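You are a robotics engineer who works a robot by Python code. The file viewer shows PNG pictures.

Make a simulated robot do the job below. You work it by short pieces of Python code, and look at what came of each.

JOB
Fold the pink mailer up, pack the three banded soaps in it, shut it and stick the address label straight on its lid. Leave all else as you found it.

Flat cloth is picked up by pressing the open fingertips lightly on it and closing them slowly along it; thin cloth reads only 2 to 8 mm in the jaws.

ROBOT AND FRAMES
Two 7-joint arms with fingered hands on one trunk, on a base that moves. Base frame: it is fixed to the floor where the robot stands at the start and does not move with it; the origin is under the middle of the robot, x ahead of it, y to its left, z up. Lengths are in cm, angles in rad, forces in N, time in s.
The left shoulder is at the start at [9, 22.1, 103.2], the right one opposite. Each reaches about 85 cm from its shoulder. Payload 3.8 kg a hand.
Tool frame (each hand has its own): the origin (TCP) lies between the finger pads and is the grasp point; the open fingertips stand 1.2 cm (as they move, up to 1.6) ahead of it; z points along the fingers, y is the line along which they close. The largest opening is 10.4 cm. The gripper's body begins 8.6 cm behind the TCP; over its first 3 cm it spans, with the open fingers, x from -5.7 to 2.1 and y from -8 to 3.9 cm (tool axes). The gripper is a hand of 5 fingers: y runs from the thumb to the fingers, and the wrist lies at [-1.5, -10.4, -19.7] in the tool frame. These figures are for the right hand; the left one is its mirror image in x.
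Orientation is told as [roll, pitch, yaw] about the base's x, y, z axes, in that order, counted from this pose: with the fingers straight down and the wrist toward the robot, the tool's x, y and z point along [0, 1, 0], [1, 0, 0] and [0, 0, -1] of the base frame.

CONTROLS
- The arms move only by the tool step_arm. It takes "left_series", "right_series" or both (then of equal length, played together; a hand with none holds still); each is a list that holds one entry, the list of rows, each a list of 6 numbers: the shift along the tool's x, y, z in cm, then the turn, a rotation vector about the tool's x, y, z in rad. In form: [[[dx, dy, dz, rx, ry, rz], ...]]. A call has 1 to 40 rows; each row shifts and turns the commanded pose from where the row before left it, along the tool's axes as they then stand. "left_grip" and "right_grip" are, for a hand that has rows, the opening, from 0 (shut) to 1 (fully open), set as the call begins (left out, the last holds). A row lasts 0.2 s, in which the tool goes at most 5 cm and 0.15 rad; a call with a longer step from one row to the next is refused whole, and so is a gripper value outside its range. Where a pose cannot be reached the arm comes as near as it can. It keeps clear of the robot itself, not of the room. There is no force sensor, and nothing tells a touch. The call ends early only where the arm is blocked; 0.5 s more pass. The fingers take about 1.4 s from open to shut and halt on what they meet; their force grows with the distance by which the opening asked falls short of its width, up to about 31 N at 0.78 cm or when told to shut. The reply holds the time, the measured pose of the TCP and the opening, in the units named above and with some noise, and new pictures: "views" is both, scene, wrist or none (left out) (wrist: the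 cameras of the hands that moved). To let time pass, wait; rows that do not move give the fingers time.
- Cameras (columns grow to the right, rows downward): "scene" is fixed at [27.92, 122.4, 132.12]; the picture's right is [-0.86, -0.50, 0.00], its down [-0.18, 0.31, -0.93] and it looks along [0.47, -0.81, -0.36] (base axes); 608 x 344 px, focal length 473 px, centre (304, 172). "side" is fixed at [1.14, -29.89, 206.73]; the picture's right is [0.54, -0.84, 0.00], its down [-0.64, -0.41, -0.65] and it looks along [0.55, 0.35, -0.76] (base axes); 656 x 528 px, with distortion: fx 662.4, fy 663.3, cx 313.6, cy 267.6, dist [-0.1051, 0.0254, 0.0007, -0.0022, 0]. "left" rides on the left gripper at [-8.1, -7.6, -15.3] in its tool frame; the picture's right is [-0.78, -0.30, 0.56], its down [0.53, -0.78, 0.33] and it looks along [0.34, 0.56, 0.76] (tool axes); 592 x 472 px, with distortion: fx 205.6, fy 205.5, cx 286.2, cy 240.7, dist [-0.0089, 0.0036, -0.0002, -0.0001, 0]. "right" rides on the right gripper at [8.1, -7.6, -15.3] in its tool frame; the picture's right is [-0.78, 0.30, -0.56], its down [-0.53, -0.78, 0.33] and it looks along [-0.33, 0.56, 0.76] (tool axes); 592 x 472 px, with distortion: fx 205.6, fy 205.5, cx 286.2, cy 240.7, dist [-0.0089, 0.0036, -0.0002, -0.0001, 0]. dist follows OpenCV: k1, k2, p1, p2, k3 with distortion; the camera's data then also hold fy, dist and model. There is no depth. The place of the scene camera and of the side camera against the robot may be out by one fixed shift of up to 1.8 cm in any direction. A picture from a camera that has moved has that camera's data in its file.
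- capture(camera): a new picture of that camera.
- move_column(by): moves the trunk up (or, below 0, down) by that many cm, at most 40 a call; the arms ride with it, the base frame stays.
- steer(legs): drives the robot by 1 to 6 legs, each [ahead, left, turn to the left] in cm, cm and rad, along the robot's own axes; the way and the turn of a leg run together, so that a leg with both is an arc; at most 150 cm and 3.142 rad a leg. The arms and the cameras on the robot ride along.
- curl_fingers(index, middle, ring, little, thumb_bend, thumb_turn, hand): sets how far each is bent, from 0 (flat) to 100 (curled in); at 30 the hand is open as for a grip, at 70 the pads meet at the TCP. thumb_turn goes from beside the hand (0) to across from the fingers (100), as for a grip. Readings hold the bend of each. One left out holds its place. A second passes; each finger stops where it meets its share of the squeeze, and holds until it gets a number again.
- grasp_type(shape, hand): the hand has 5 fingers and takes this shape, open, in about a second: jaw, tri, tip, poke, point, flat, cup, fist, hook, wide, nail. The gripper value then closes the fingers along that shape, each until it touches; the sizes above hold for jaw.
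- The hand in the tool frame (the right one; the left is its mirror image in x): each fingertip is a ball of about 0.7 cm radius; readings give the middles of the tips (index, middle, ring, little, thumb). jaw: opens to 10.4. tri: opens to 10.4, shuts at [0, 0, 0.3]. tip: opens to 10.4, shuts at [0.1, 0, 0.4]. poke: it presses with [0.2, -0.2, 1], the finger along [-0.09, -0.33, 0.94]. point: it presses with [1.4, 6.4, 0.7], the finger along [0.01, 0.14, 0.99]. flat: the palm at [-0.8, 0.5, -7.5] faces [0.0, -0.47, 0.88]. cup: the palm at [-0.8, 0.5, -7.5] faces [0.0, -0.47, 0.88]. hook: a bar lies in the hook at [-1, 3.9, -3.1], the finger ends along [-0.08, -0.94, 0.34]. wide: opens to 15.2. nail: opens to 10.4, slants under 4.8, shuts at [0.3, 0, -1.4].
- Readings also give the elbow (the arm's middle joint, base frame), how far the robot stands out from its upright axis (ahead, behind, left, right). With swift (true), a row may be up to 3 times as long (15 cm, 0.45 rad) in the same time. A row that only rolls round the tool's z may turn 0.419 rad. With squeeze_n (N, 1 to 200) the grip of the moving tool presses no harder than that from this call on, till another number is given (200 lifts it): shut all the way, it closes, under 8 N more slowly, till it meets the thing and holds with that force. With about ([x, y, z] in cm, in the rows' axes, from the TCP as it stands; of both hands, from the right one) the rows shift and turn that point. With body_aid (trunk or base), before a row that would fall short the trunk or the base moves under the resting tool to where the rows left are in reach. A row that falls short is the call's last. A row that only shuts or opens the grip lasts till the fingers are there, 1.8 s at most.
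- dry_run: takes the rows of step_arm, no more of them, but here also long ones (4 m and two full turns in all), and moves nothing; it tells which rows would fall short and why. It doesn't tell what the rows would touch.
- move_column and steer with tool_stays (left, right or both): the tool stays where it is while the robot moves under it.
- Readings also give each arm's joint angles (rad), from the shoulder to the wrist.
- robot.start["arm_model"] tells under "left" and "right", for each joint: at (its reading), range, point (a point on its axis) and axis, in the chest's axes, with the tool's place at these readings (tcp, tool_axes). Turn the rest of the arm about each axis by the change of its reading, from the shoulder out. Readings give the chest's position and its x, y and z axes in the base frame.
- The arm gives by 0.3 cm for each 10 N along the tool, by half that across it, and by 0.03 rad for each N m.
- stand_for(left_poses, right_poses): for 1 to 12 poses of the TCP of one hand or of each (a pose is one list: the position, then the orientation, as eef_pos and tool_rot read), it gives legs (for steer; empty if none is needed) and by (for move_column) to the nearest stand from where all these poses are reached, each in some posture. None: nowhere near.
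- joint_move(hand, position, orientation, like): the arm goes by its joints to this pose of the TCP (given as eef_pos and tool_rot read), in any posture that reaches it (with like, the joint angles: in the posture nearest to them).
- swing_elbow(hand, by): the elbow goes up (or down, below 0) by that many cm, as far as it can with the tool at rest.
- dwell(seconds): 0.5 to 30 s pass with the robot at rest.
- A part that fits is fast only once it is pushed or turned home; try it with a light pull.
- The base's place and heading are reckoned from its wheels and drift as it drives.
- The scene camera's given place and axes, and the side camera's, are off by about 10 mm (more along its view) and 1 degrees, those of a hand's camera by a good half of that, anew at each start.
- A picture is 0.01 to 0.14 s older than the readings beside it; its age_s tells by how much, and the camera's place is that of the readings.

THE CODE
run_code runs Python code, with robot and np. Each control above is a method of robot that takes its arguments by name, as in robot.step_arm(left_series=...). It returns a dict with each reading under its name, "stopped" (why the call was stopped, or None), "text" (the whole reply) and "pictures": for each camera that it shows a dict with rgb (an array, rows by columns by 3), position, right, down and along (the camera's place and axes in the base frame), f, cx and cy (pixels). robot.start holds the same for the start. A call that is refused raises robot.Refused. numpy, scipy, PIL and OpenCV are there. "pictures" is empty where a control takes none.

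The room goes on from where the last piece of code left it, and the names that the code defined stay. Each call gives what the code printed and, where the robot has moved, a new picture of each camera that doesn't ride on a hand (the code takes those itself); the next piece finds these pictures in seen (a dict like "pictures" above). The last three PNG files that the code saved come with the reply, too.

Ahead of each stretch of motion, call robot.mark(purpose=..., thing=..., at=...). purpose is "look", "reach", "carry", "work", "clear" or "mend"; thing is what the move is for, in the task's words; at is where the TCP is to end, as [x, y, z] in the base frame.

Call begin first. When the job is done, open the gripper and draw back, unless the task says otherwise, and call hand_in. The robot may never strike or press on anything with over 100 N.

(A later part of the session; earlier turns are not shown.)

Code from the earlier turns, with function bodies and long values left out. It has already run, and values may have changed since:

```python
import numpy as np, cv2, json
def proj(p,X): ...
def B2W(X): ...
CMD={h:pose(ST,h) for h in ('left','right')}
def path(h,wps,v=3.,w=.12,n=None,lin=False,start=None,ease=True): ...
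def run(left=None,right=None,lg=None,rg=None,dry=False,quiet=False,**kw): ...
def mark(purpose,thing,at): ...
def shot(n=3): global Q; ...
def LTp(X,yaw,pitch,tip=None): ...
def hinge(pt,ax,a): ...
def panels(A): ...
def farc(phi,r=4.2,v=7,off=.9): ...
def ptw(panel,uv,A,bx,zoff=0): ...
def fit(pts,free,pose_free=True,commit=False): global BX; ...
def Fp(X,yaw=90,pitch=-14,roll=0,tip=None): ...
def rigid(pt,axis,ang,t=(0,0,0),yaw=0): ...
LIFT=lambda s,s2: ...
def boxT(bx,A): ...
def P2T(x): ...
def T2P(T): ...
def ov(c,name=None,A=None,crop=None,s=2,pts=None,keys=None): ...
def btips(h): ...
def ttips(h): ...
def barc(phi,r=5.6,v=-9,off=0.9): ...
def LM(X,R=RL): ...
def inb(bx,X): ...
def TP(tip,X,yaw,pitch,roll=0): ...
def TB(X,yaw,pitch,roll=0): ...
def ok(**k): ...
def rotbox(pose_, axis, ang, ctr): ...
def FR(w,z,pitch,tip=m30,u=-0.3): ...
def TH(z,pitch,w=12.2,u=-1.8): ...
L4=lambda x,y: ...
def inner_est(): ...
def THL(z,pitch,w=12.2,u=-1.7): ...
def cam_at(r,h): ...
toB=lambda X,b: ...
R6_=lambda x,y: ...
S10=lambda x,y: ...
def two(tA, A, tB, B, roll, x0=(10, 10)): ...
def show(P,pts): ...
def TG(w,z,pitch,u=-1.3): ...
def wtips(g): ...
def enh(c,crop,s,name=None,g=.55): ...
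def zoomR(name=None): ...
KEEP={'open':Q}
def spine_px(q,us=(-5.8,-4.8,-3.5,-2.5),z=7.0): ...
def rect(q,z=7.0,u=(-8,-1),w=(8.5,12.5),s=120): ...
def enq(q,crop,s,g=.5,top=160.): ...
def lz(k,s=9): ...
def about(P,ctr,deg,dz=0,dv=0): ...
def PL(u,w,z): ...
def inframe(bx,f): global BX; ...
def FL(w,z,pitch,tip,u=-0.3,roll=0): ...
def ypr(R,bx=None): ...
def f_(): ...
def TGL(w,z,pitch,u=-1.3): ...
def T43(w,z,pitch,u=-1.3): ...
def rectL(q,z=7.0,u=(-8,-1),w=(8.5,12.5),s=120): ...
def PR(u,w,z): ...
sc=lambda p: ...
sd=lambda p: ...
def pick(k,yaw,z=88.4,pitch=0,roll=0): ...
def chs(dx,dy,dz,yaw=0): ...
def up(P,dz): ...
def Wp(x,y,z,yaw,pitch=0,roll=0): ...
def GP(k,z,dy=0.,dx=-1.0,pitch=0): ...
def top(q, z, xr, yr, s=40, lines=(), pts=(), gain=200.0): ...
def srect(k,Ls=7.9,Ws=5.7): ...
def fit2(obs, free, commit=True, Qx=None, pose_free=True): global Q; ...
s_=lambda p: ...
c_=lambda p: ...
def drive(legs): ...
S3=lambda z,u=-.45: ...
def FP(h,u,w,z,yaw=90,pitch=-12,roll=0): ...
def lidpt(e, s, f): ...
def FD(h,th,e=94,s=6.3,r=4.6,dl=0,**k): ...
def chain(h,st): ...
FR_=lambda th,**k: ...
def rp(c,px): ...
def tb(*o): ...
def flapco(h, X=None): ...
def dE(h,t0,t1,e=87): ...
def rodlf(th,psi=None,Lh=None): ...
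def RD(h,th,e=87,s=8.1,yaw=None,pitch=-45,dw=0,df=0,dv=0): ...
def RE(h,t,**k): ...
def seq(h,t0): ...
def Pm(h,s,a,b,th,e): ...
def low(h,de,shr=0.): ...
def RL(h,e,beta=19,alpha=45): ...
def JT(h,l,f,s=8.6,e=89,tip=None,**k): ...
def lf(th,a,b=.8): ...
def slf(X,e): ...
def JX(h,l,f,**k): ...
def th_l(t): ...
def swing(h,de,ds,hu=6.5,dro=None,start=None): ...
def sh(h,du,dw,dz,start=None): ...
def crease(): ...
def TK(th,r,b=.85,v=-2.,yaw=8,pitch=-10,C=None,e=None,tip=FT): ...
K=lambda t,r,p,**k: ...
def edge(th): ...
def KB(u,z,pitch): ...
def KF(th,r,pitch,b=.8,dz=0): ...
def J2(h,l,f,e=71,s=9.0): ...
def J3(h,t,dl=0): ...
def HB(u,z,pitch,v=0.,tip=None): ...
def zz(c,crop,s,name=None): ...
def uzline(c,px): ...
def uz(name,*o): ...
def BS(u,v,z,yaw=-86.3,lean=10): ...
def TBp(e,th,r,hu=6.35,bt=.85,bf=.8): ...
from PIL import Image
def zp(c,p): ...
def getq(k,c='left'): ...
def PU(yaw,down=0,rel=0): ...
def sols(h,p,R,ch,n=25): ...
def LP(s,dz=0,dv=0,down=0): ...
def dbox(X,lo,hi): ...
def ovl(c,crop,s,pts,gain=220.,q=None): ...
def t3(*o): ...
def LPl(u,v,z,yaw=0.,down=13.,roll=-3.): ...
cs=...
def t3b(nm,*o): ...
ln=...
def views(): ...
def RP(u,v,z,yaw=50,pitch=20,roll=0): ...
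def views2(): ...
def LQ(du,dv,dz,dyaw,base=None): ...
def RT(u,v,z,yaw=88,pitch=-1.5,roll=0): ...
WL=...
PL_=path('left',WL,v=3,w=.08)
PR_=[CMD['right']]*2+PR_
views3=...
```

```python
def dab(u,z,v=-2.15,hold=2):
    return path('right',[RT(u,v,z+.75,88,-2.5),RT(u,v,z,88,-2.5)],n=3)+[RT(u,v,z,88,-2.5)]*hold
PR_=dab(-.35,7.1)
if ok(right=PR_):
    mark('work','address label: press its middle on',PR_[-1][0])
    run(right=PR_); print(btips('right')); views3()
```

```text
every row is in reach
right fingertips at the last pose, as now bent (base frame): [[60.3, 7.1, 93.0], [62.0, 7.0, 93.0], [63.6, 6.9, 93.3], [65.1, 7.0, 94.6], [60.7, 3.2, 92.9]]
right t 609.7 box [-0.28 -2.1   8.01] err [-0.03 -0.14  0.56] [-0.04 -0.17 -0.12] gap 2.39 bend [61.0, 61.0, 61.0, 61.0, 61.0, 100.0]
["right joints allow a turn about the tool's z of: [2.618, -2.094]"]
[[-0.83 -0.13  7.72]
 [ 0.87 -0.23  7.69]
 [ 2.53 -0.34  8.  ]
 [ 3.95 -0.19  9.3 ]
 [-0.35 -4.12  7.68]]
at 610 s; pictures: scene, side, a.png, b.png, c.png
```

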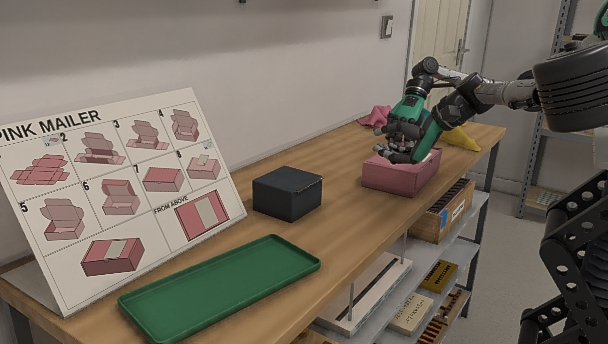

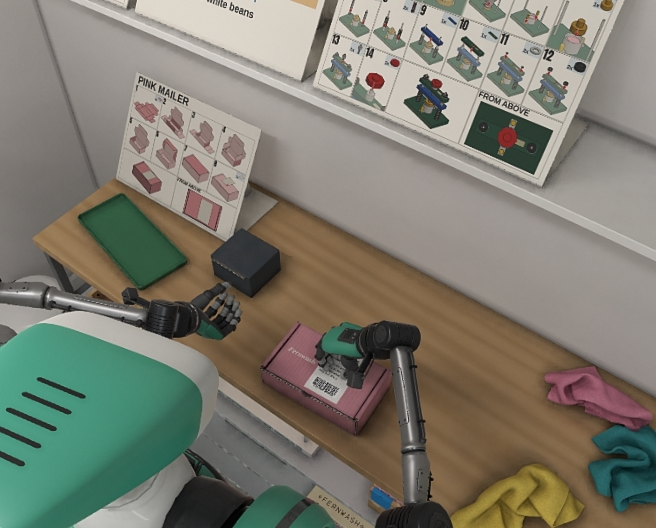

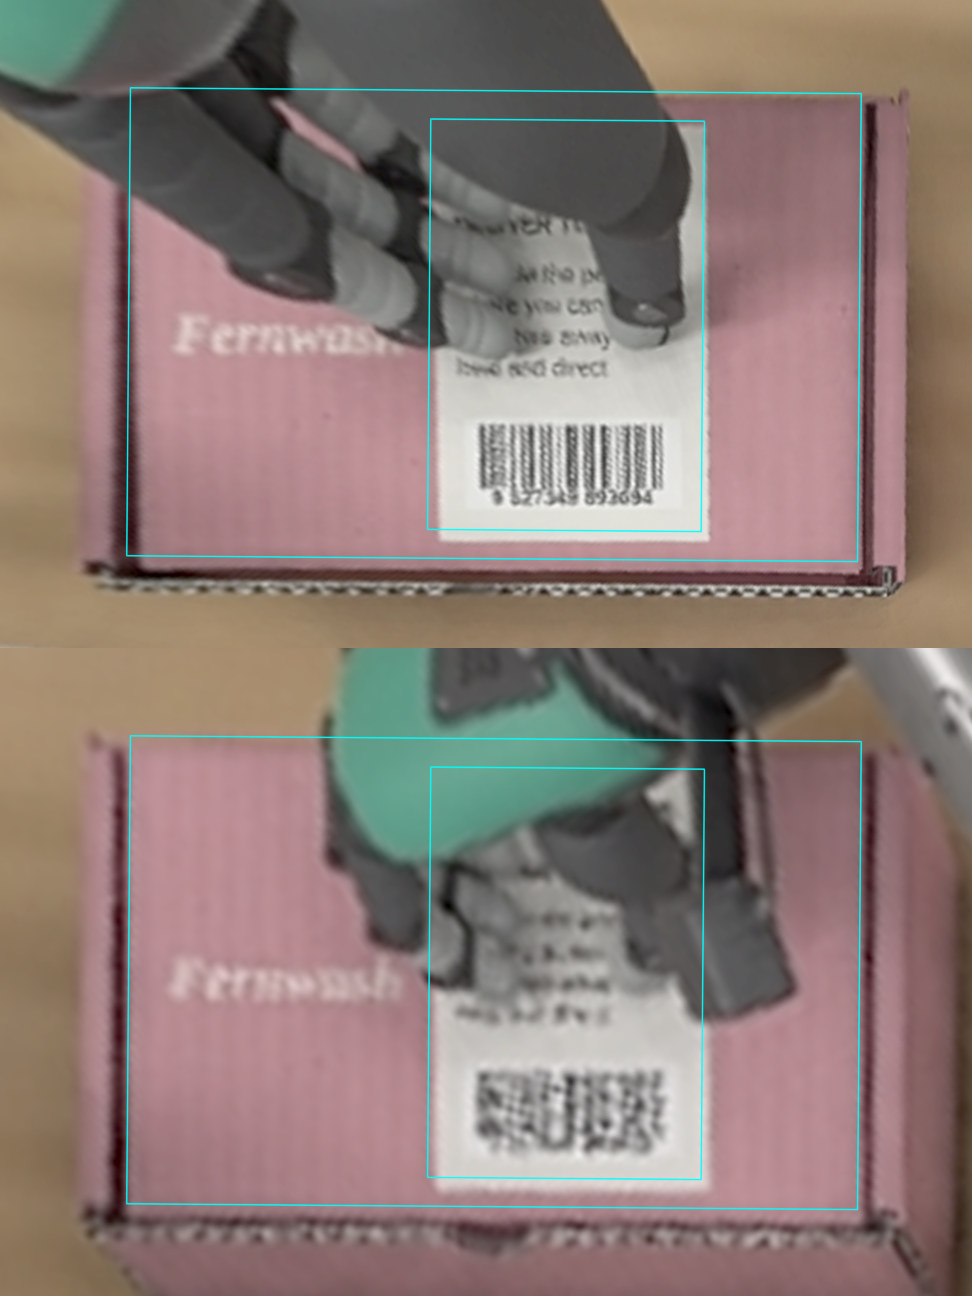

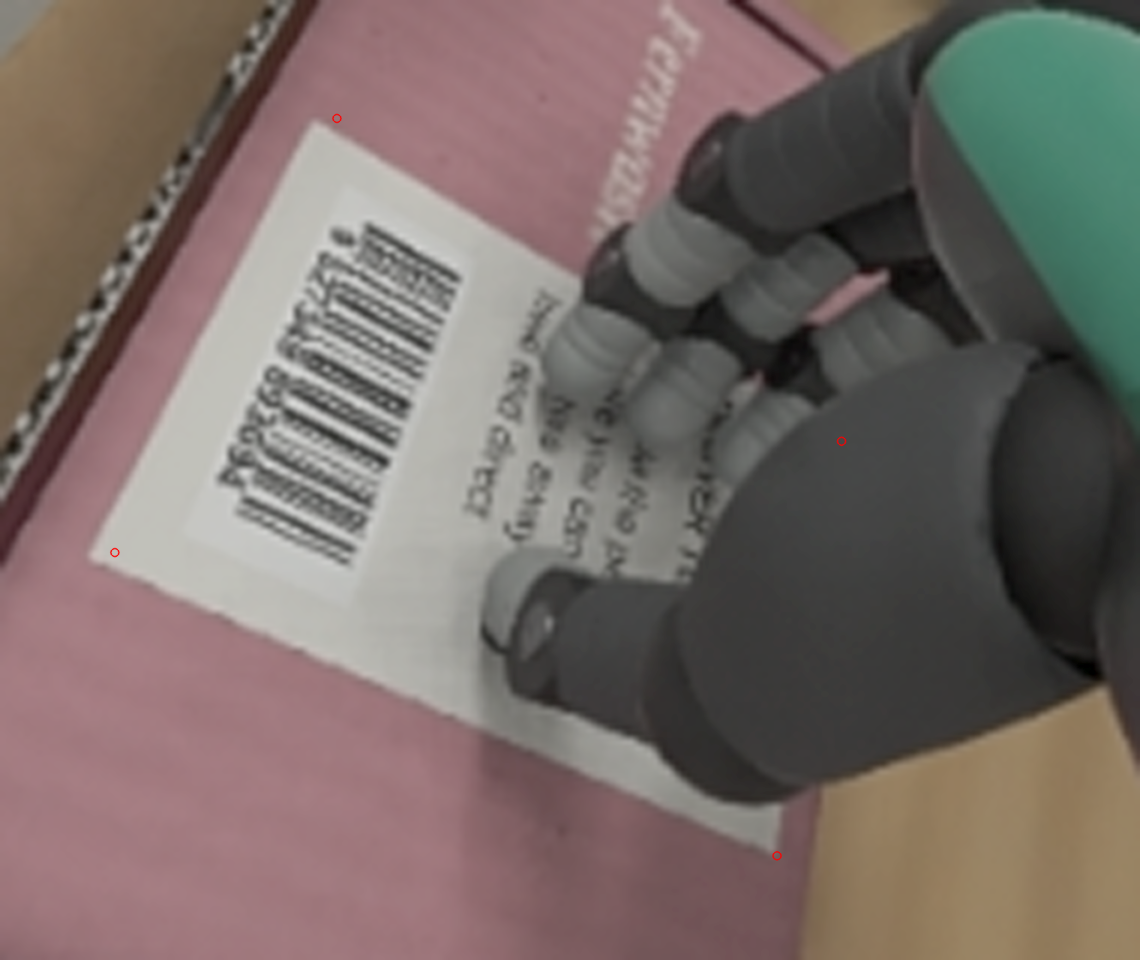

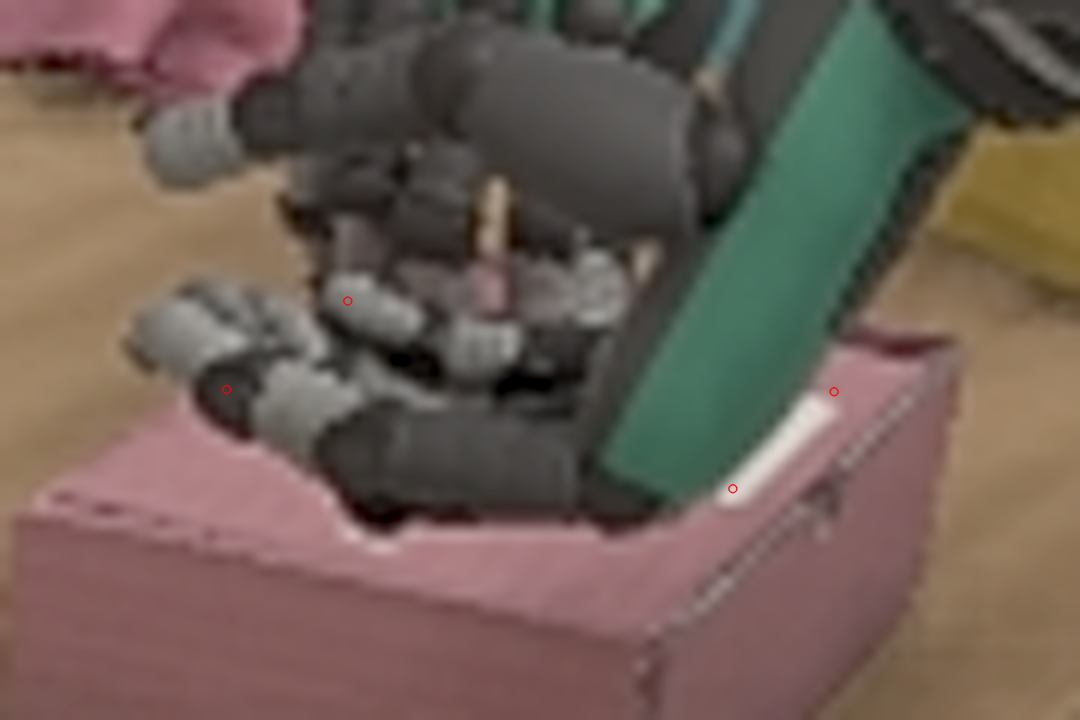

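```python
PR_=path('right',[RT(-.6,-2.15,8.4,88,-2.5),RT(-2.3,-2.15,8.9,88,-2.5),RT(-4.1,-2.15,8.3,88,-2.5)],n=5)
PR_+=path('right',[RT(-4.2,-2.15,7.0,88,-2.5)],n=3,start=PR_[-1]); PR_+=[PR_[-1]]*2
if ok(right=PR_):
    mark('work','address label: press its near end on',PR_[-1][0])
    run(right=PR_); print(btips('right')); views3(); KEEP['near']=Q
```

```text
every row is in reach
right fingertips at the last pose, as now bent (base frame): [[56.4, 7.1, 92.9], [58.1, 7.1, 92.9], [59.7, 7.0, 93.2], [61.2, 7.1, 94.5], [56.8, 3.2, 92.8]]
right t 611.9 box [-4.23 -2.25  7.76] err [-0.13 -0.29  0.41] [-0.05 -0.23 -0.12] gap 2.64 bend [61.0, 61.0, 61.0, 61.0, 59.0, 100.0]
["right joints allow a turn about the tool's z of: [2.443, -2.443]"]
[[-4.78 -0.28  7.47]
 [-3.08 -0.38  7.44]
 [-1.42 -0.49  7.75]
 [ 0.   -0.34  9.06]
 [-4.19 -4.21  7.41]]
at 612 s; pictures: scene, side, a.png, b.png, c.png
```

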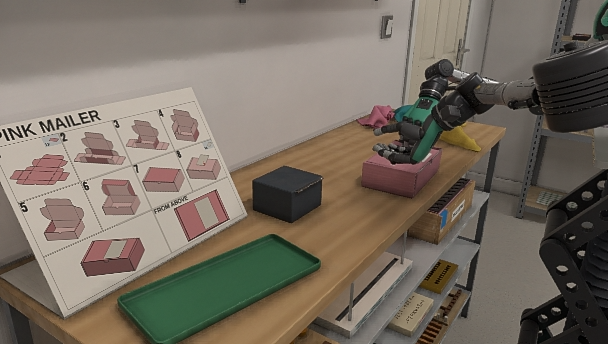

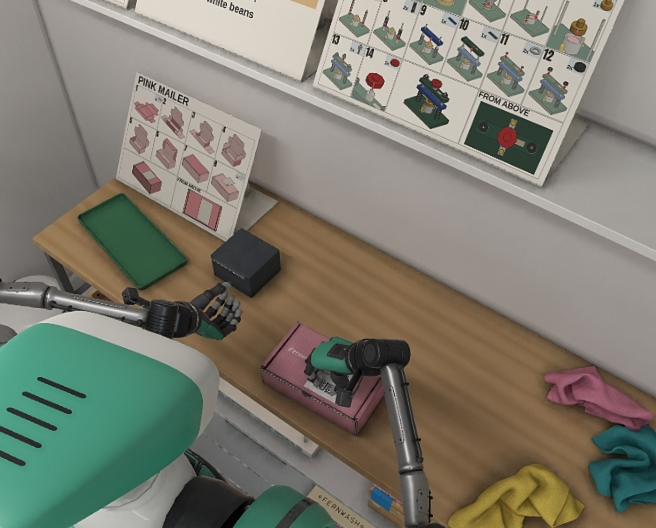

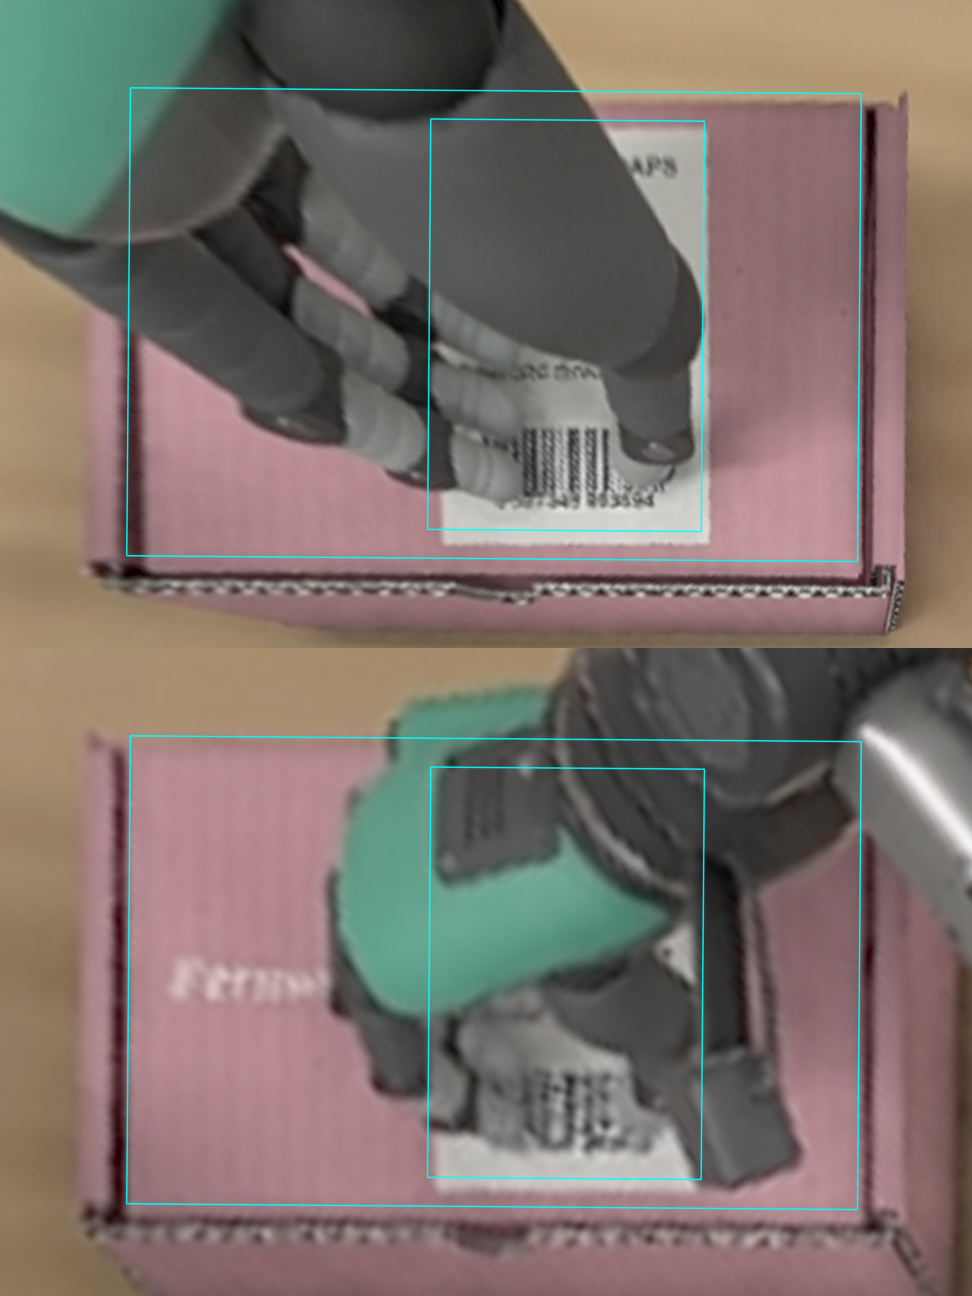

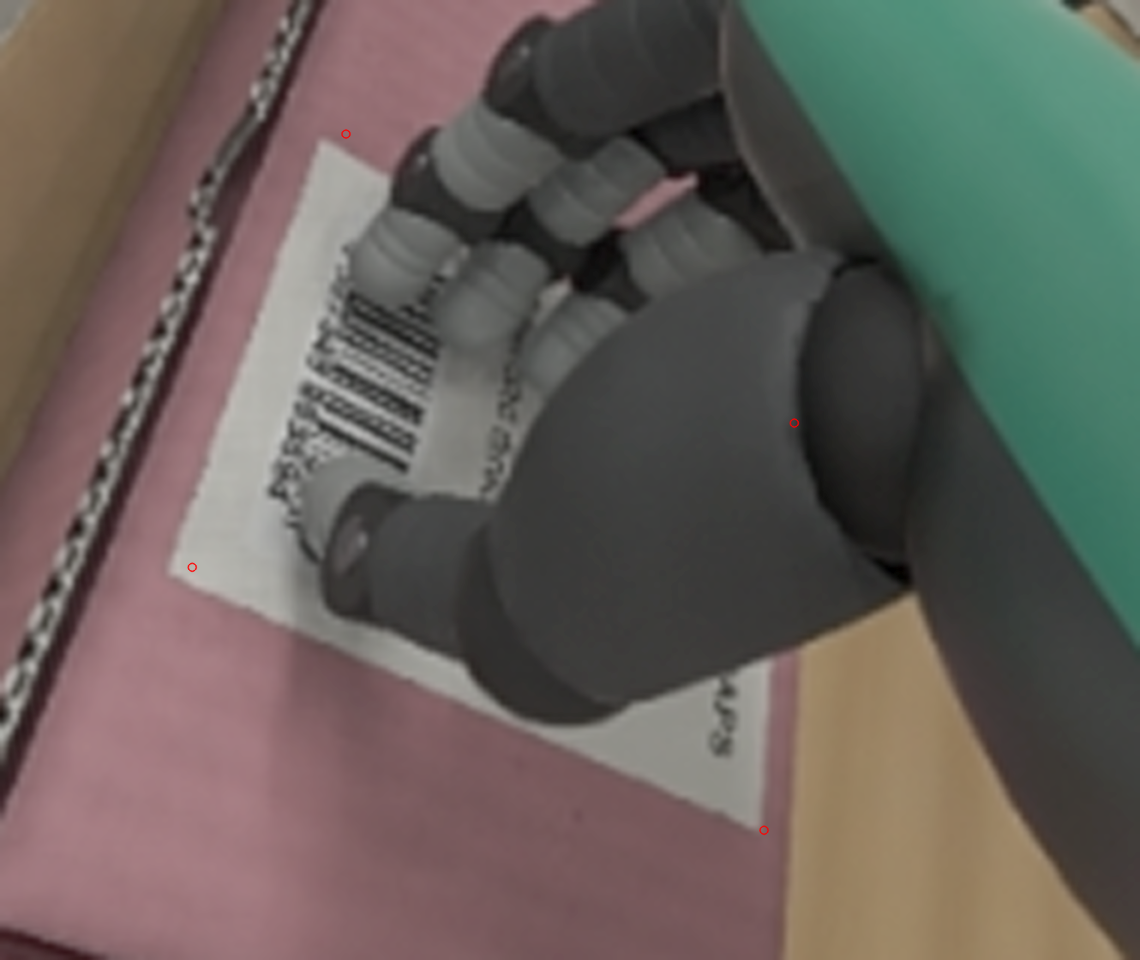

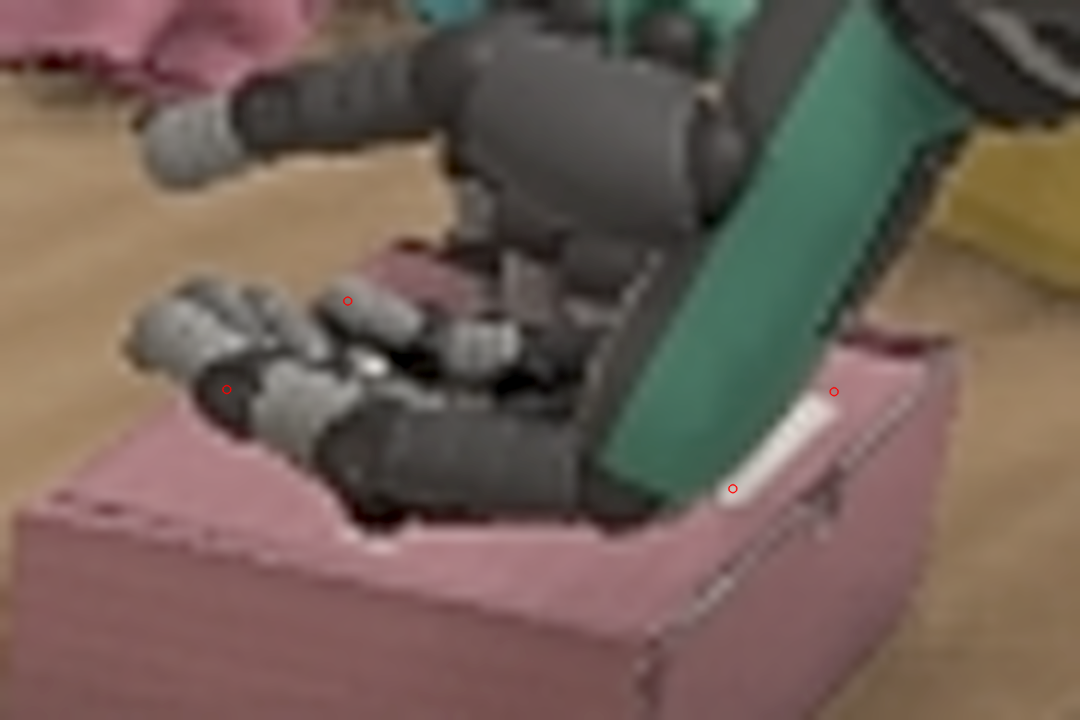

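```python
PR_=path('right',[RT(-4.2,-2.15,7.28,88,-2.5)],n=1)
PR_+=path('right',[RT(-3.45,-2.15,7.3,88,-2.5)],n=3,start=PR_[-1])
if ok(right=PR_):
    mark('work','address label: light rub to check that it sticks',PR_[-1][0])
    run(right=PR_); print(btips('right')); views3()
    A=[top(q['right'],85.96+6.5,(52.5,58.5),(-2,12),70,gain=210) for q in (KEEP['near'],Q)]
    B=[top(q['side'],85.96+6.5,(52.5,58.5),(-2,12),70,gain=230) for q in (KEEP['near'],Q)]
    Image.fromarray(np.vstack(A)).save('b.png'); Image.fromarray(np.vstack(B)).save('c.png')
```

```text
every row is in reach
right fingertips at the last pose, as now bent (base frame): [[57.2, 7.1, 93.2], [58.9, 7.1, 93.2], [60.5, 7.0, 93.5], [62.0, 7.0, 94.8], [57.7, 3.2, 93.3]]
right t 613.2 box [-3.47 -2.13  7.86] err [-0.12 -0.16  0.21] [ 0.08 -0.06 -0.23] gap 2.44 bend [61.0, 61.0, 61.0, 61.0, 61.0, 100.0]
["right joints allow a turn about the tool's z of: [2.443, -2.443]"]
[[-4.02 -0.15  7.58]
 [-2.31 -0.26  7.54]
 [-0.66 -0.37  7.85]
 [ 0.77 -0.23  9.15]
 [-3.91 -3.97  7.44]]
at 613 s; pictures: scene, side, a.png, b.png, c.png
```

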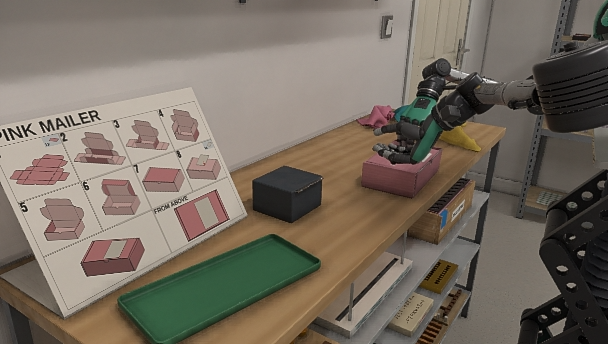

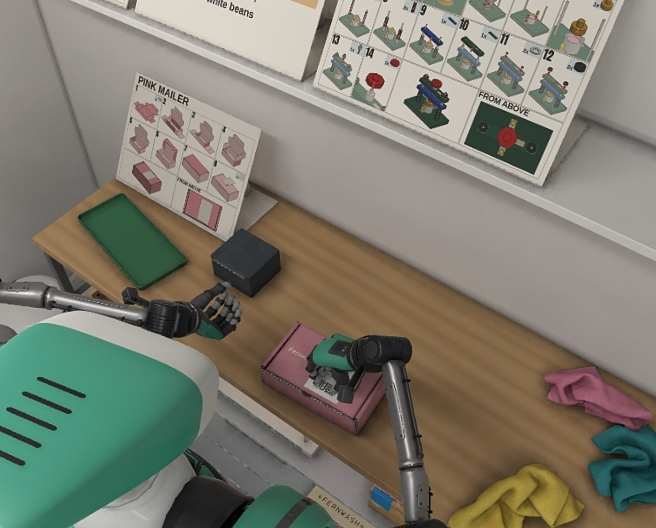

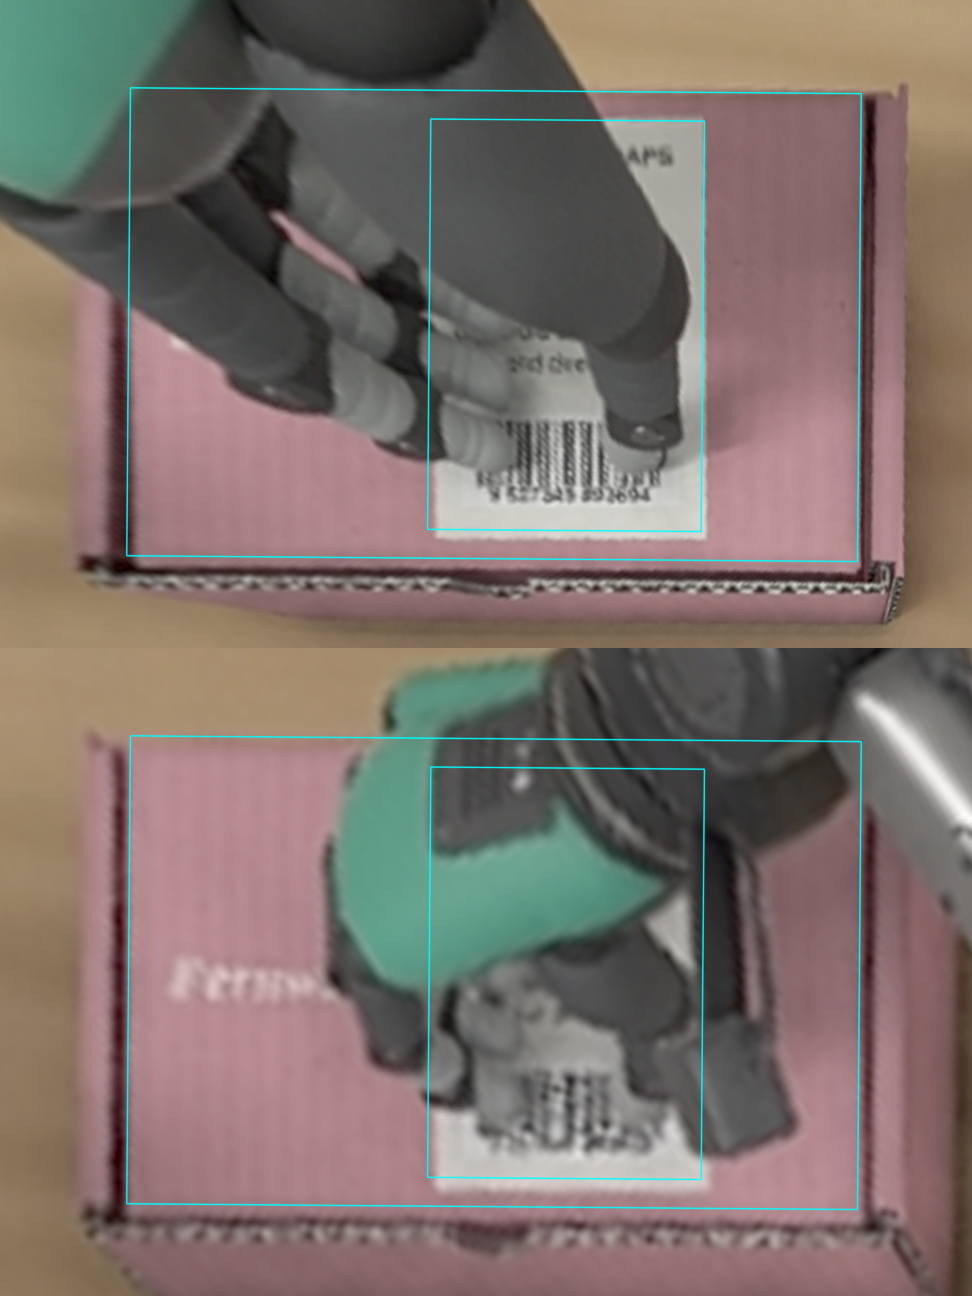

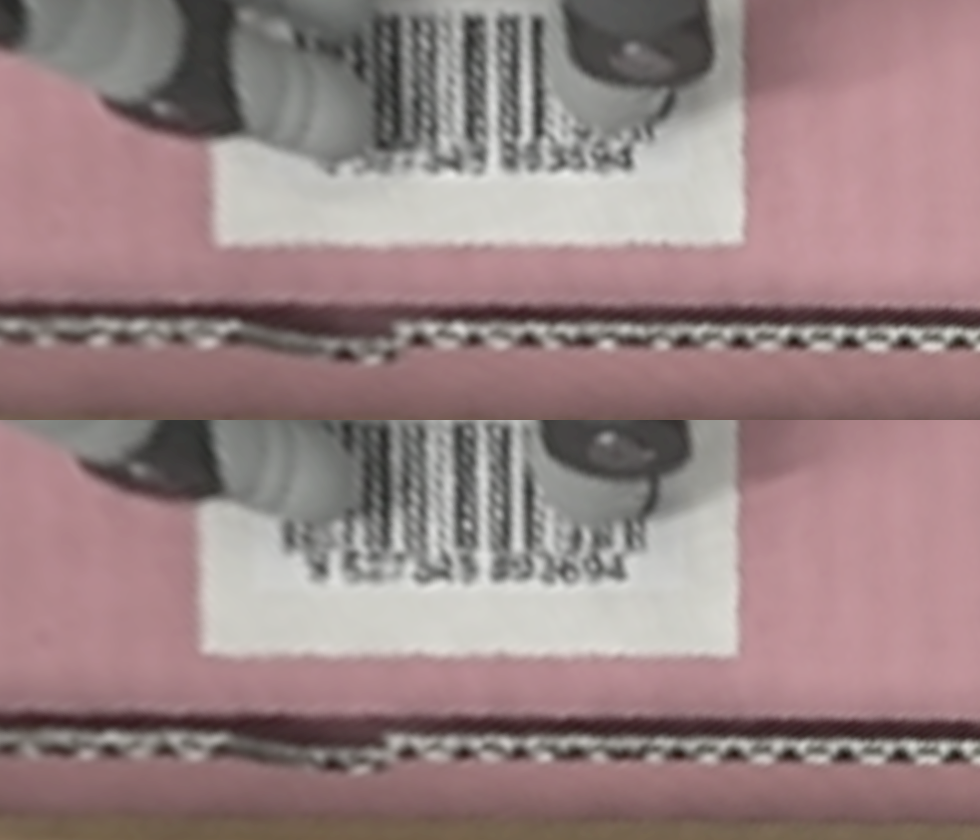

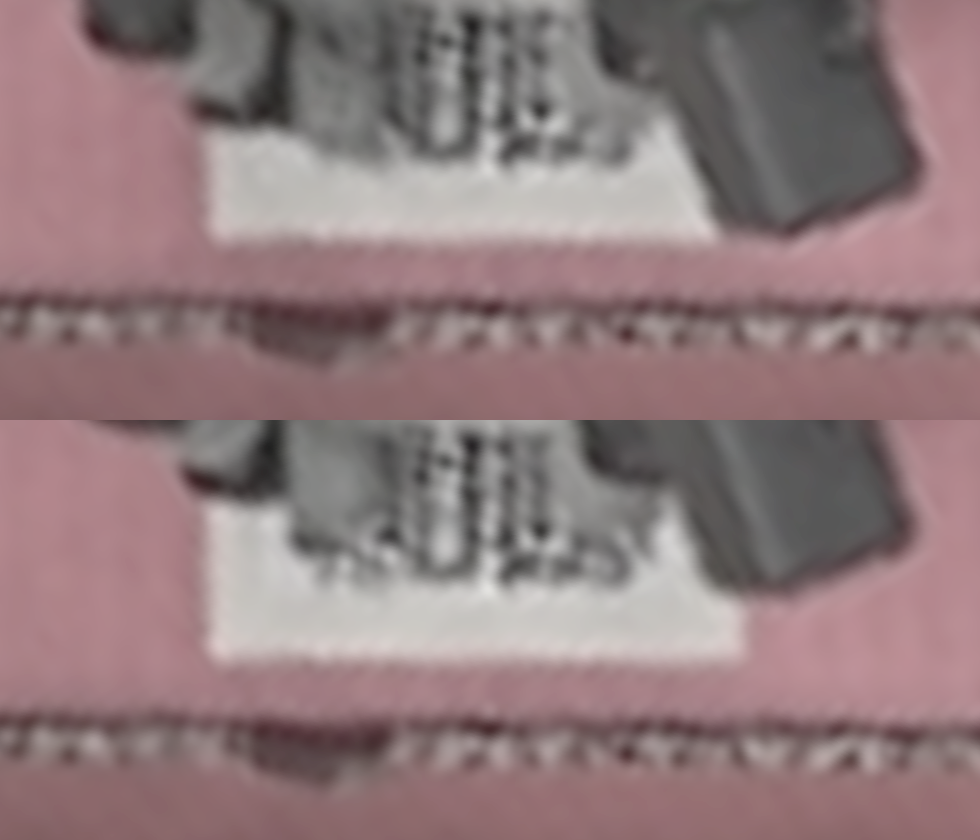

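```python
PR_=path('right',[RT(-2.5,-2.15,7.2,88,-2.5),RT(0,-2.15,7.28,88,-2.5),RT(3.5,-2.15,7.28,88,-2.5)],n=11)
PR_+=[RT(3.55,-2.15,7.2,88,-2.5)]
if ok(right=PR_):
    mark('work','address label: smooth it down',PR_[-1][0])
    run(right=PR_); print(btips('right')); views3()
```

```text
every row is in reach
right fingertips at the last pose, as now bent (base frame): [[64.2, 7.1, 93.1], [65.9, 7.0, 93.1], [67.5, 6.9, 93.4], [69.0, 7.0, 94.8], [64.3, 3.2, 93.1]]
right t 616.1 box [ 3.33 -2.05  8.03] err [-0.32 -0.09  0.48] [ 0.08  0.05 -0.22] gap 2.64 bend [61.0, 61.0, 61.0, 61.0, 59.0, 100.0]
["right joints allow a turn about the tool's z of: [2.793, -0.873]"]
[[ 2.78 -0.08  7.75]
 [ 4.48 -0.18  7.7 ]
 [ 6.14 -0.3   8.01]
 [ 7.57 -0.15  9.31]
 [ 3.09 -4.07  7.63]]
at 616 s; pictures: scene, side, a.png, b.png, c.png
```

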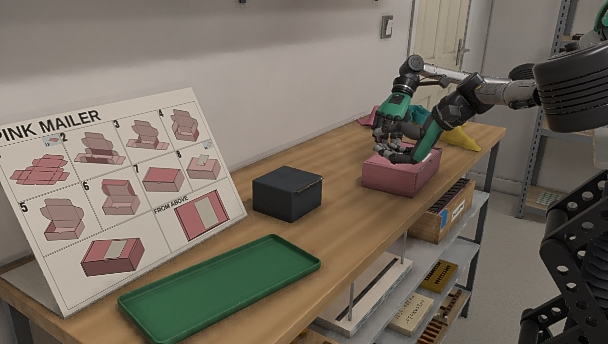

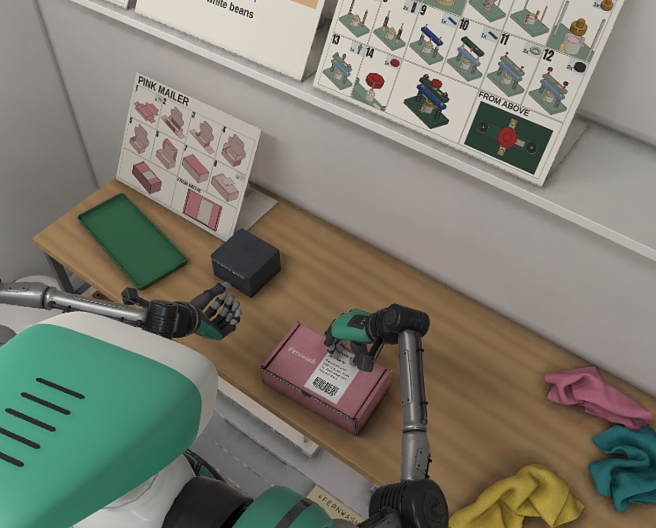

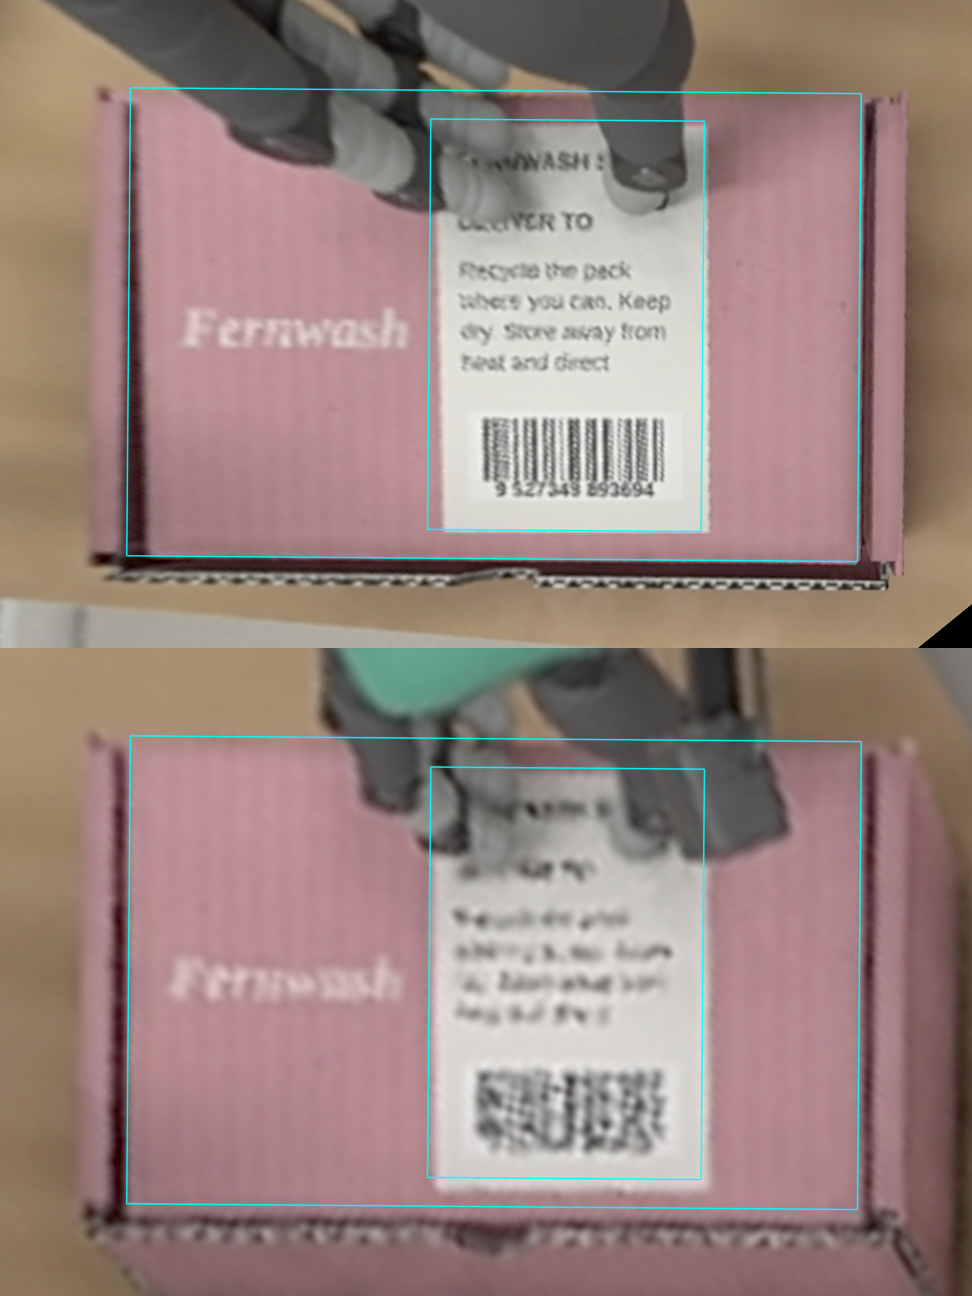

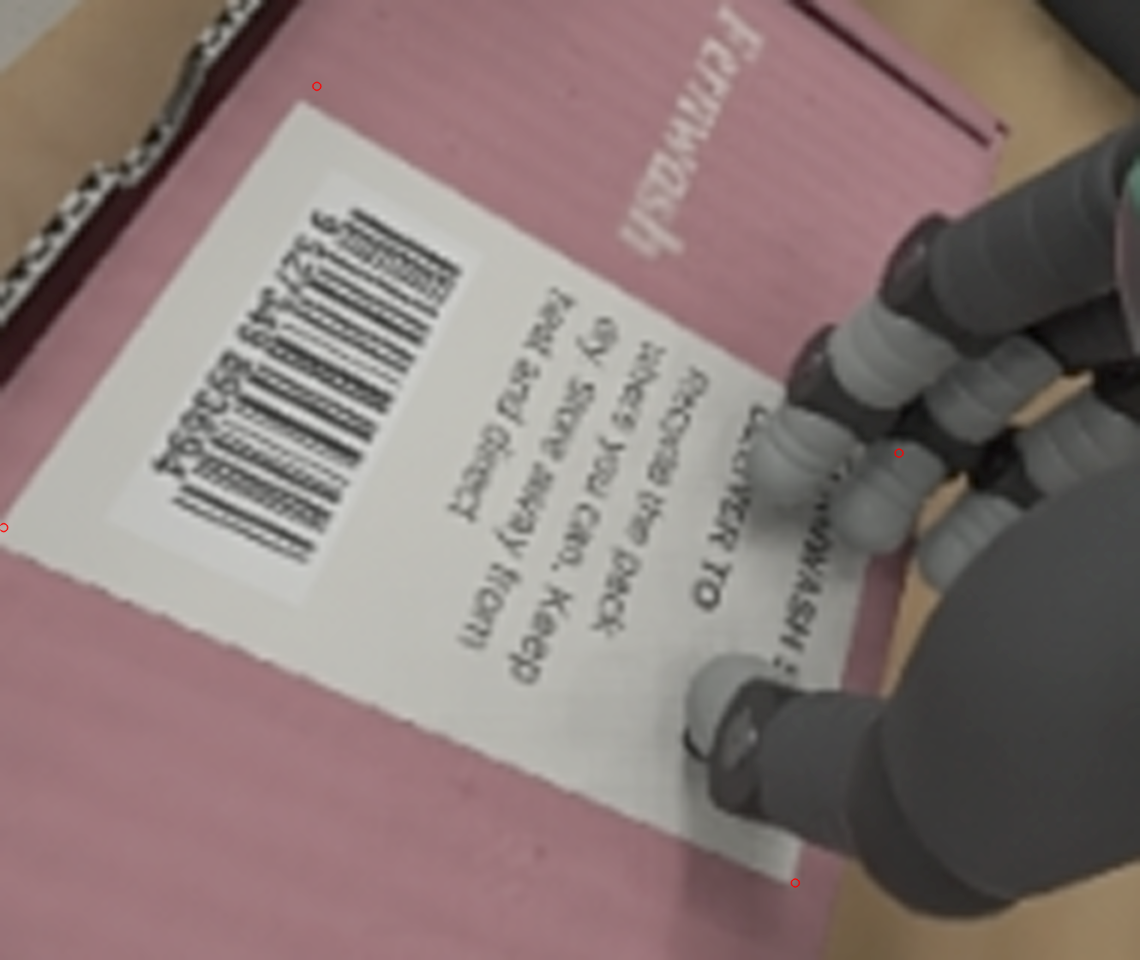

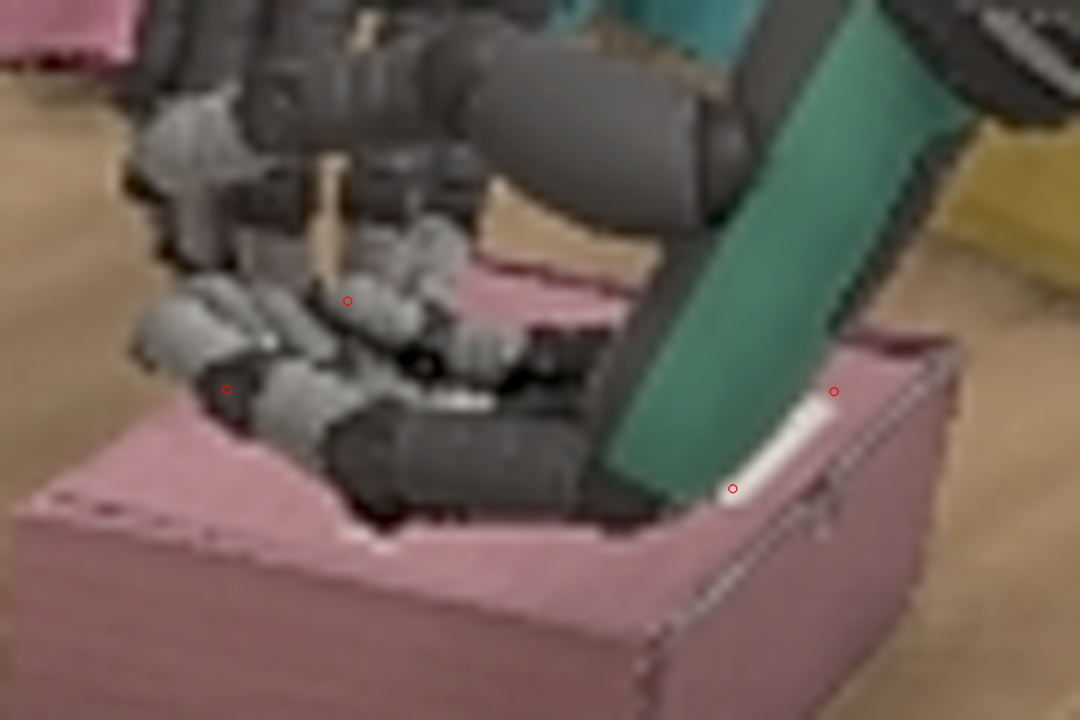

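```python
P1=path('right',[sh('right',-.3,0,3)],n=2)
PR_=path('right',[sh('right',-.3,.3,3.5),TB([1,-10,17],68,0),TB([-1.5,-24,20],45,0)],v=3,w=.1)
PL_=path('left',[(np.array([59.5,42,106.]),PU(3,6))],n=8)
print(len(PR_))
if ok(left=PL_,right=PR_):
    mark('clear','finished pink mailer',PR_[-1][0])
    run(right=PR_[:3])
    run(left=PL_,right=PR_[3:],lg=1,rg=1,squeeze_n=200)
    shot(5); KEEP['final']=Q
    Image.fromarray(np.vstack([top(Q['right'],85.96+6.65,(52,70),(-6,21),36,gain=210),top(Q['side'],85.96+6.65,(52,70),(-6,21),36,gain=230)])).save('a.png')
    Image.fromarray(zz('side',(250,310,410,445),6)).save('b.png')
    Image.fromarray(zz('scene',(350,130,455,205),10)).save('c.png')
```

```text
11
every row is in reach
left fingertips at the last pose, as now bent (base frame): [[59.7, 42.4, 105.3], [59.7, 40.7, 105.3], [59.4, 39.1, 104.8], [58.3, 37.5, 104.8], [59.9, 41.6, 108.5]]
right fingertips at the last pose, as now bent (base frame): [[60.3, -15.2, 105.4], [61.5, -16.4, 105.4], [62.6, -17.5, 105.7], [63.8, -18.4, 107.0], [57.8, -18.3, 105.5]]
right t 617.3 box [ 2.61 -4.03 13.57] err [-0.08 -0.12 -0.03] [-0.05 -0.09 -0.34] gap 2.6 bend [61.0, 61.0, 61.0, 61.0, 60.0, 100.0]
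["right joints allow a turn about the tool's z of: [2.094, -1.745]"]
left t 619.4 box [-2.04 34.52 20.09] err [-0.12 -0.17  0.05] [ 0.09  0.35 -0.05] gap 9.85 bend [30.0, 30.0, 30.0, 31.0, 33.0, 97.0]
right t 619.4 box [ -1.6  -24.22  19.8 ] err [-0.1  -0.22 -0.2 ] [ 0.16 -0.16  0.32] gap 9.67 bend [31.0, 30.0, 30.0, 31.0, 33.0, 97.0]
["left joints allow a turn about the tool's z of: [2.094, -0.698]", "right joints allow a turn about the tool's z of: [2.967, -2.793]"]
at 620 s; pictures: scene, side, a.png, b.png, c.png
```

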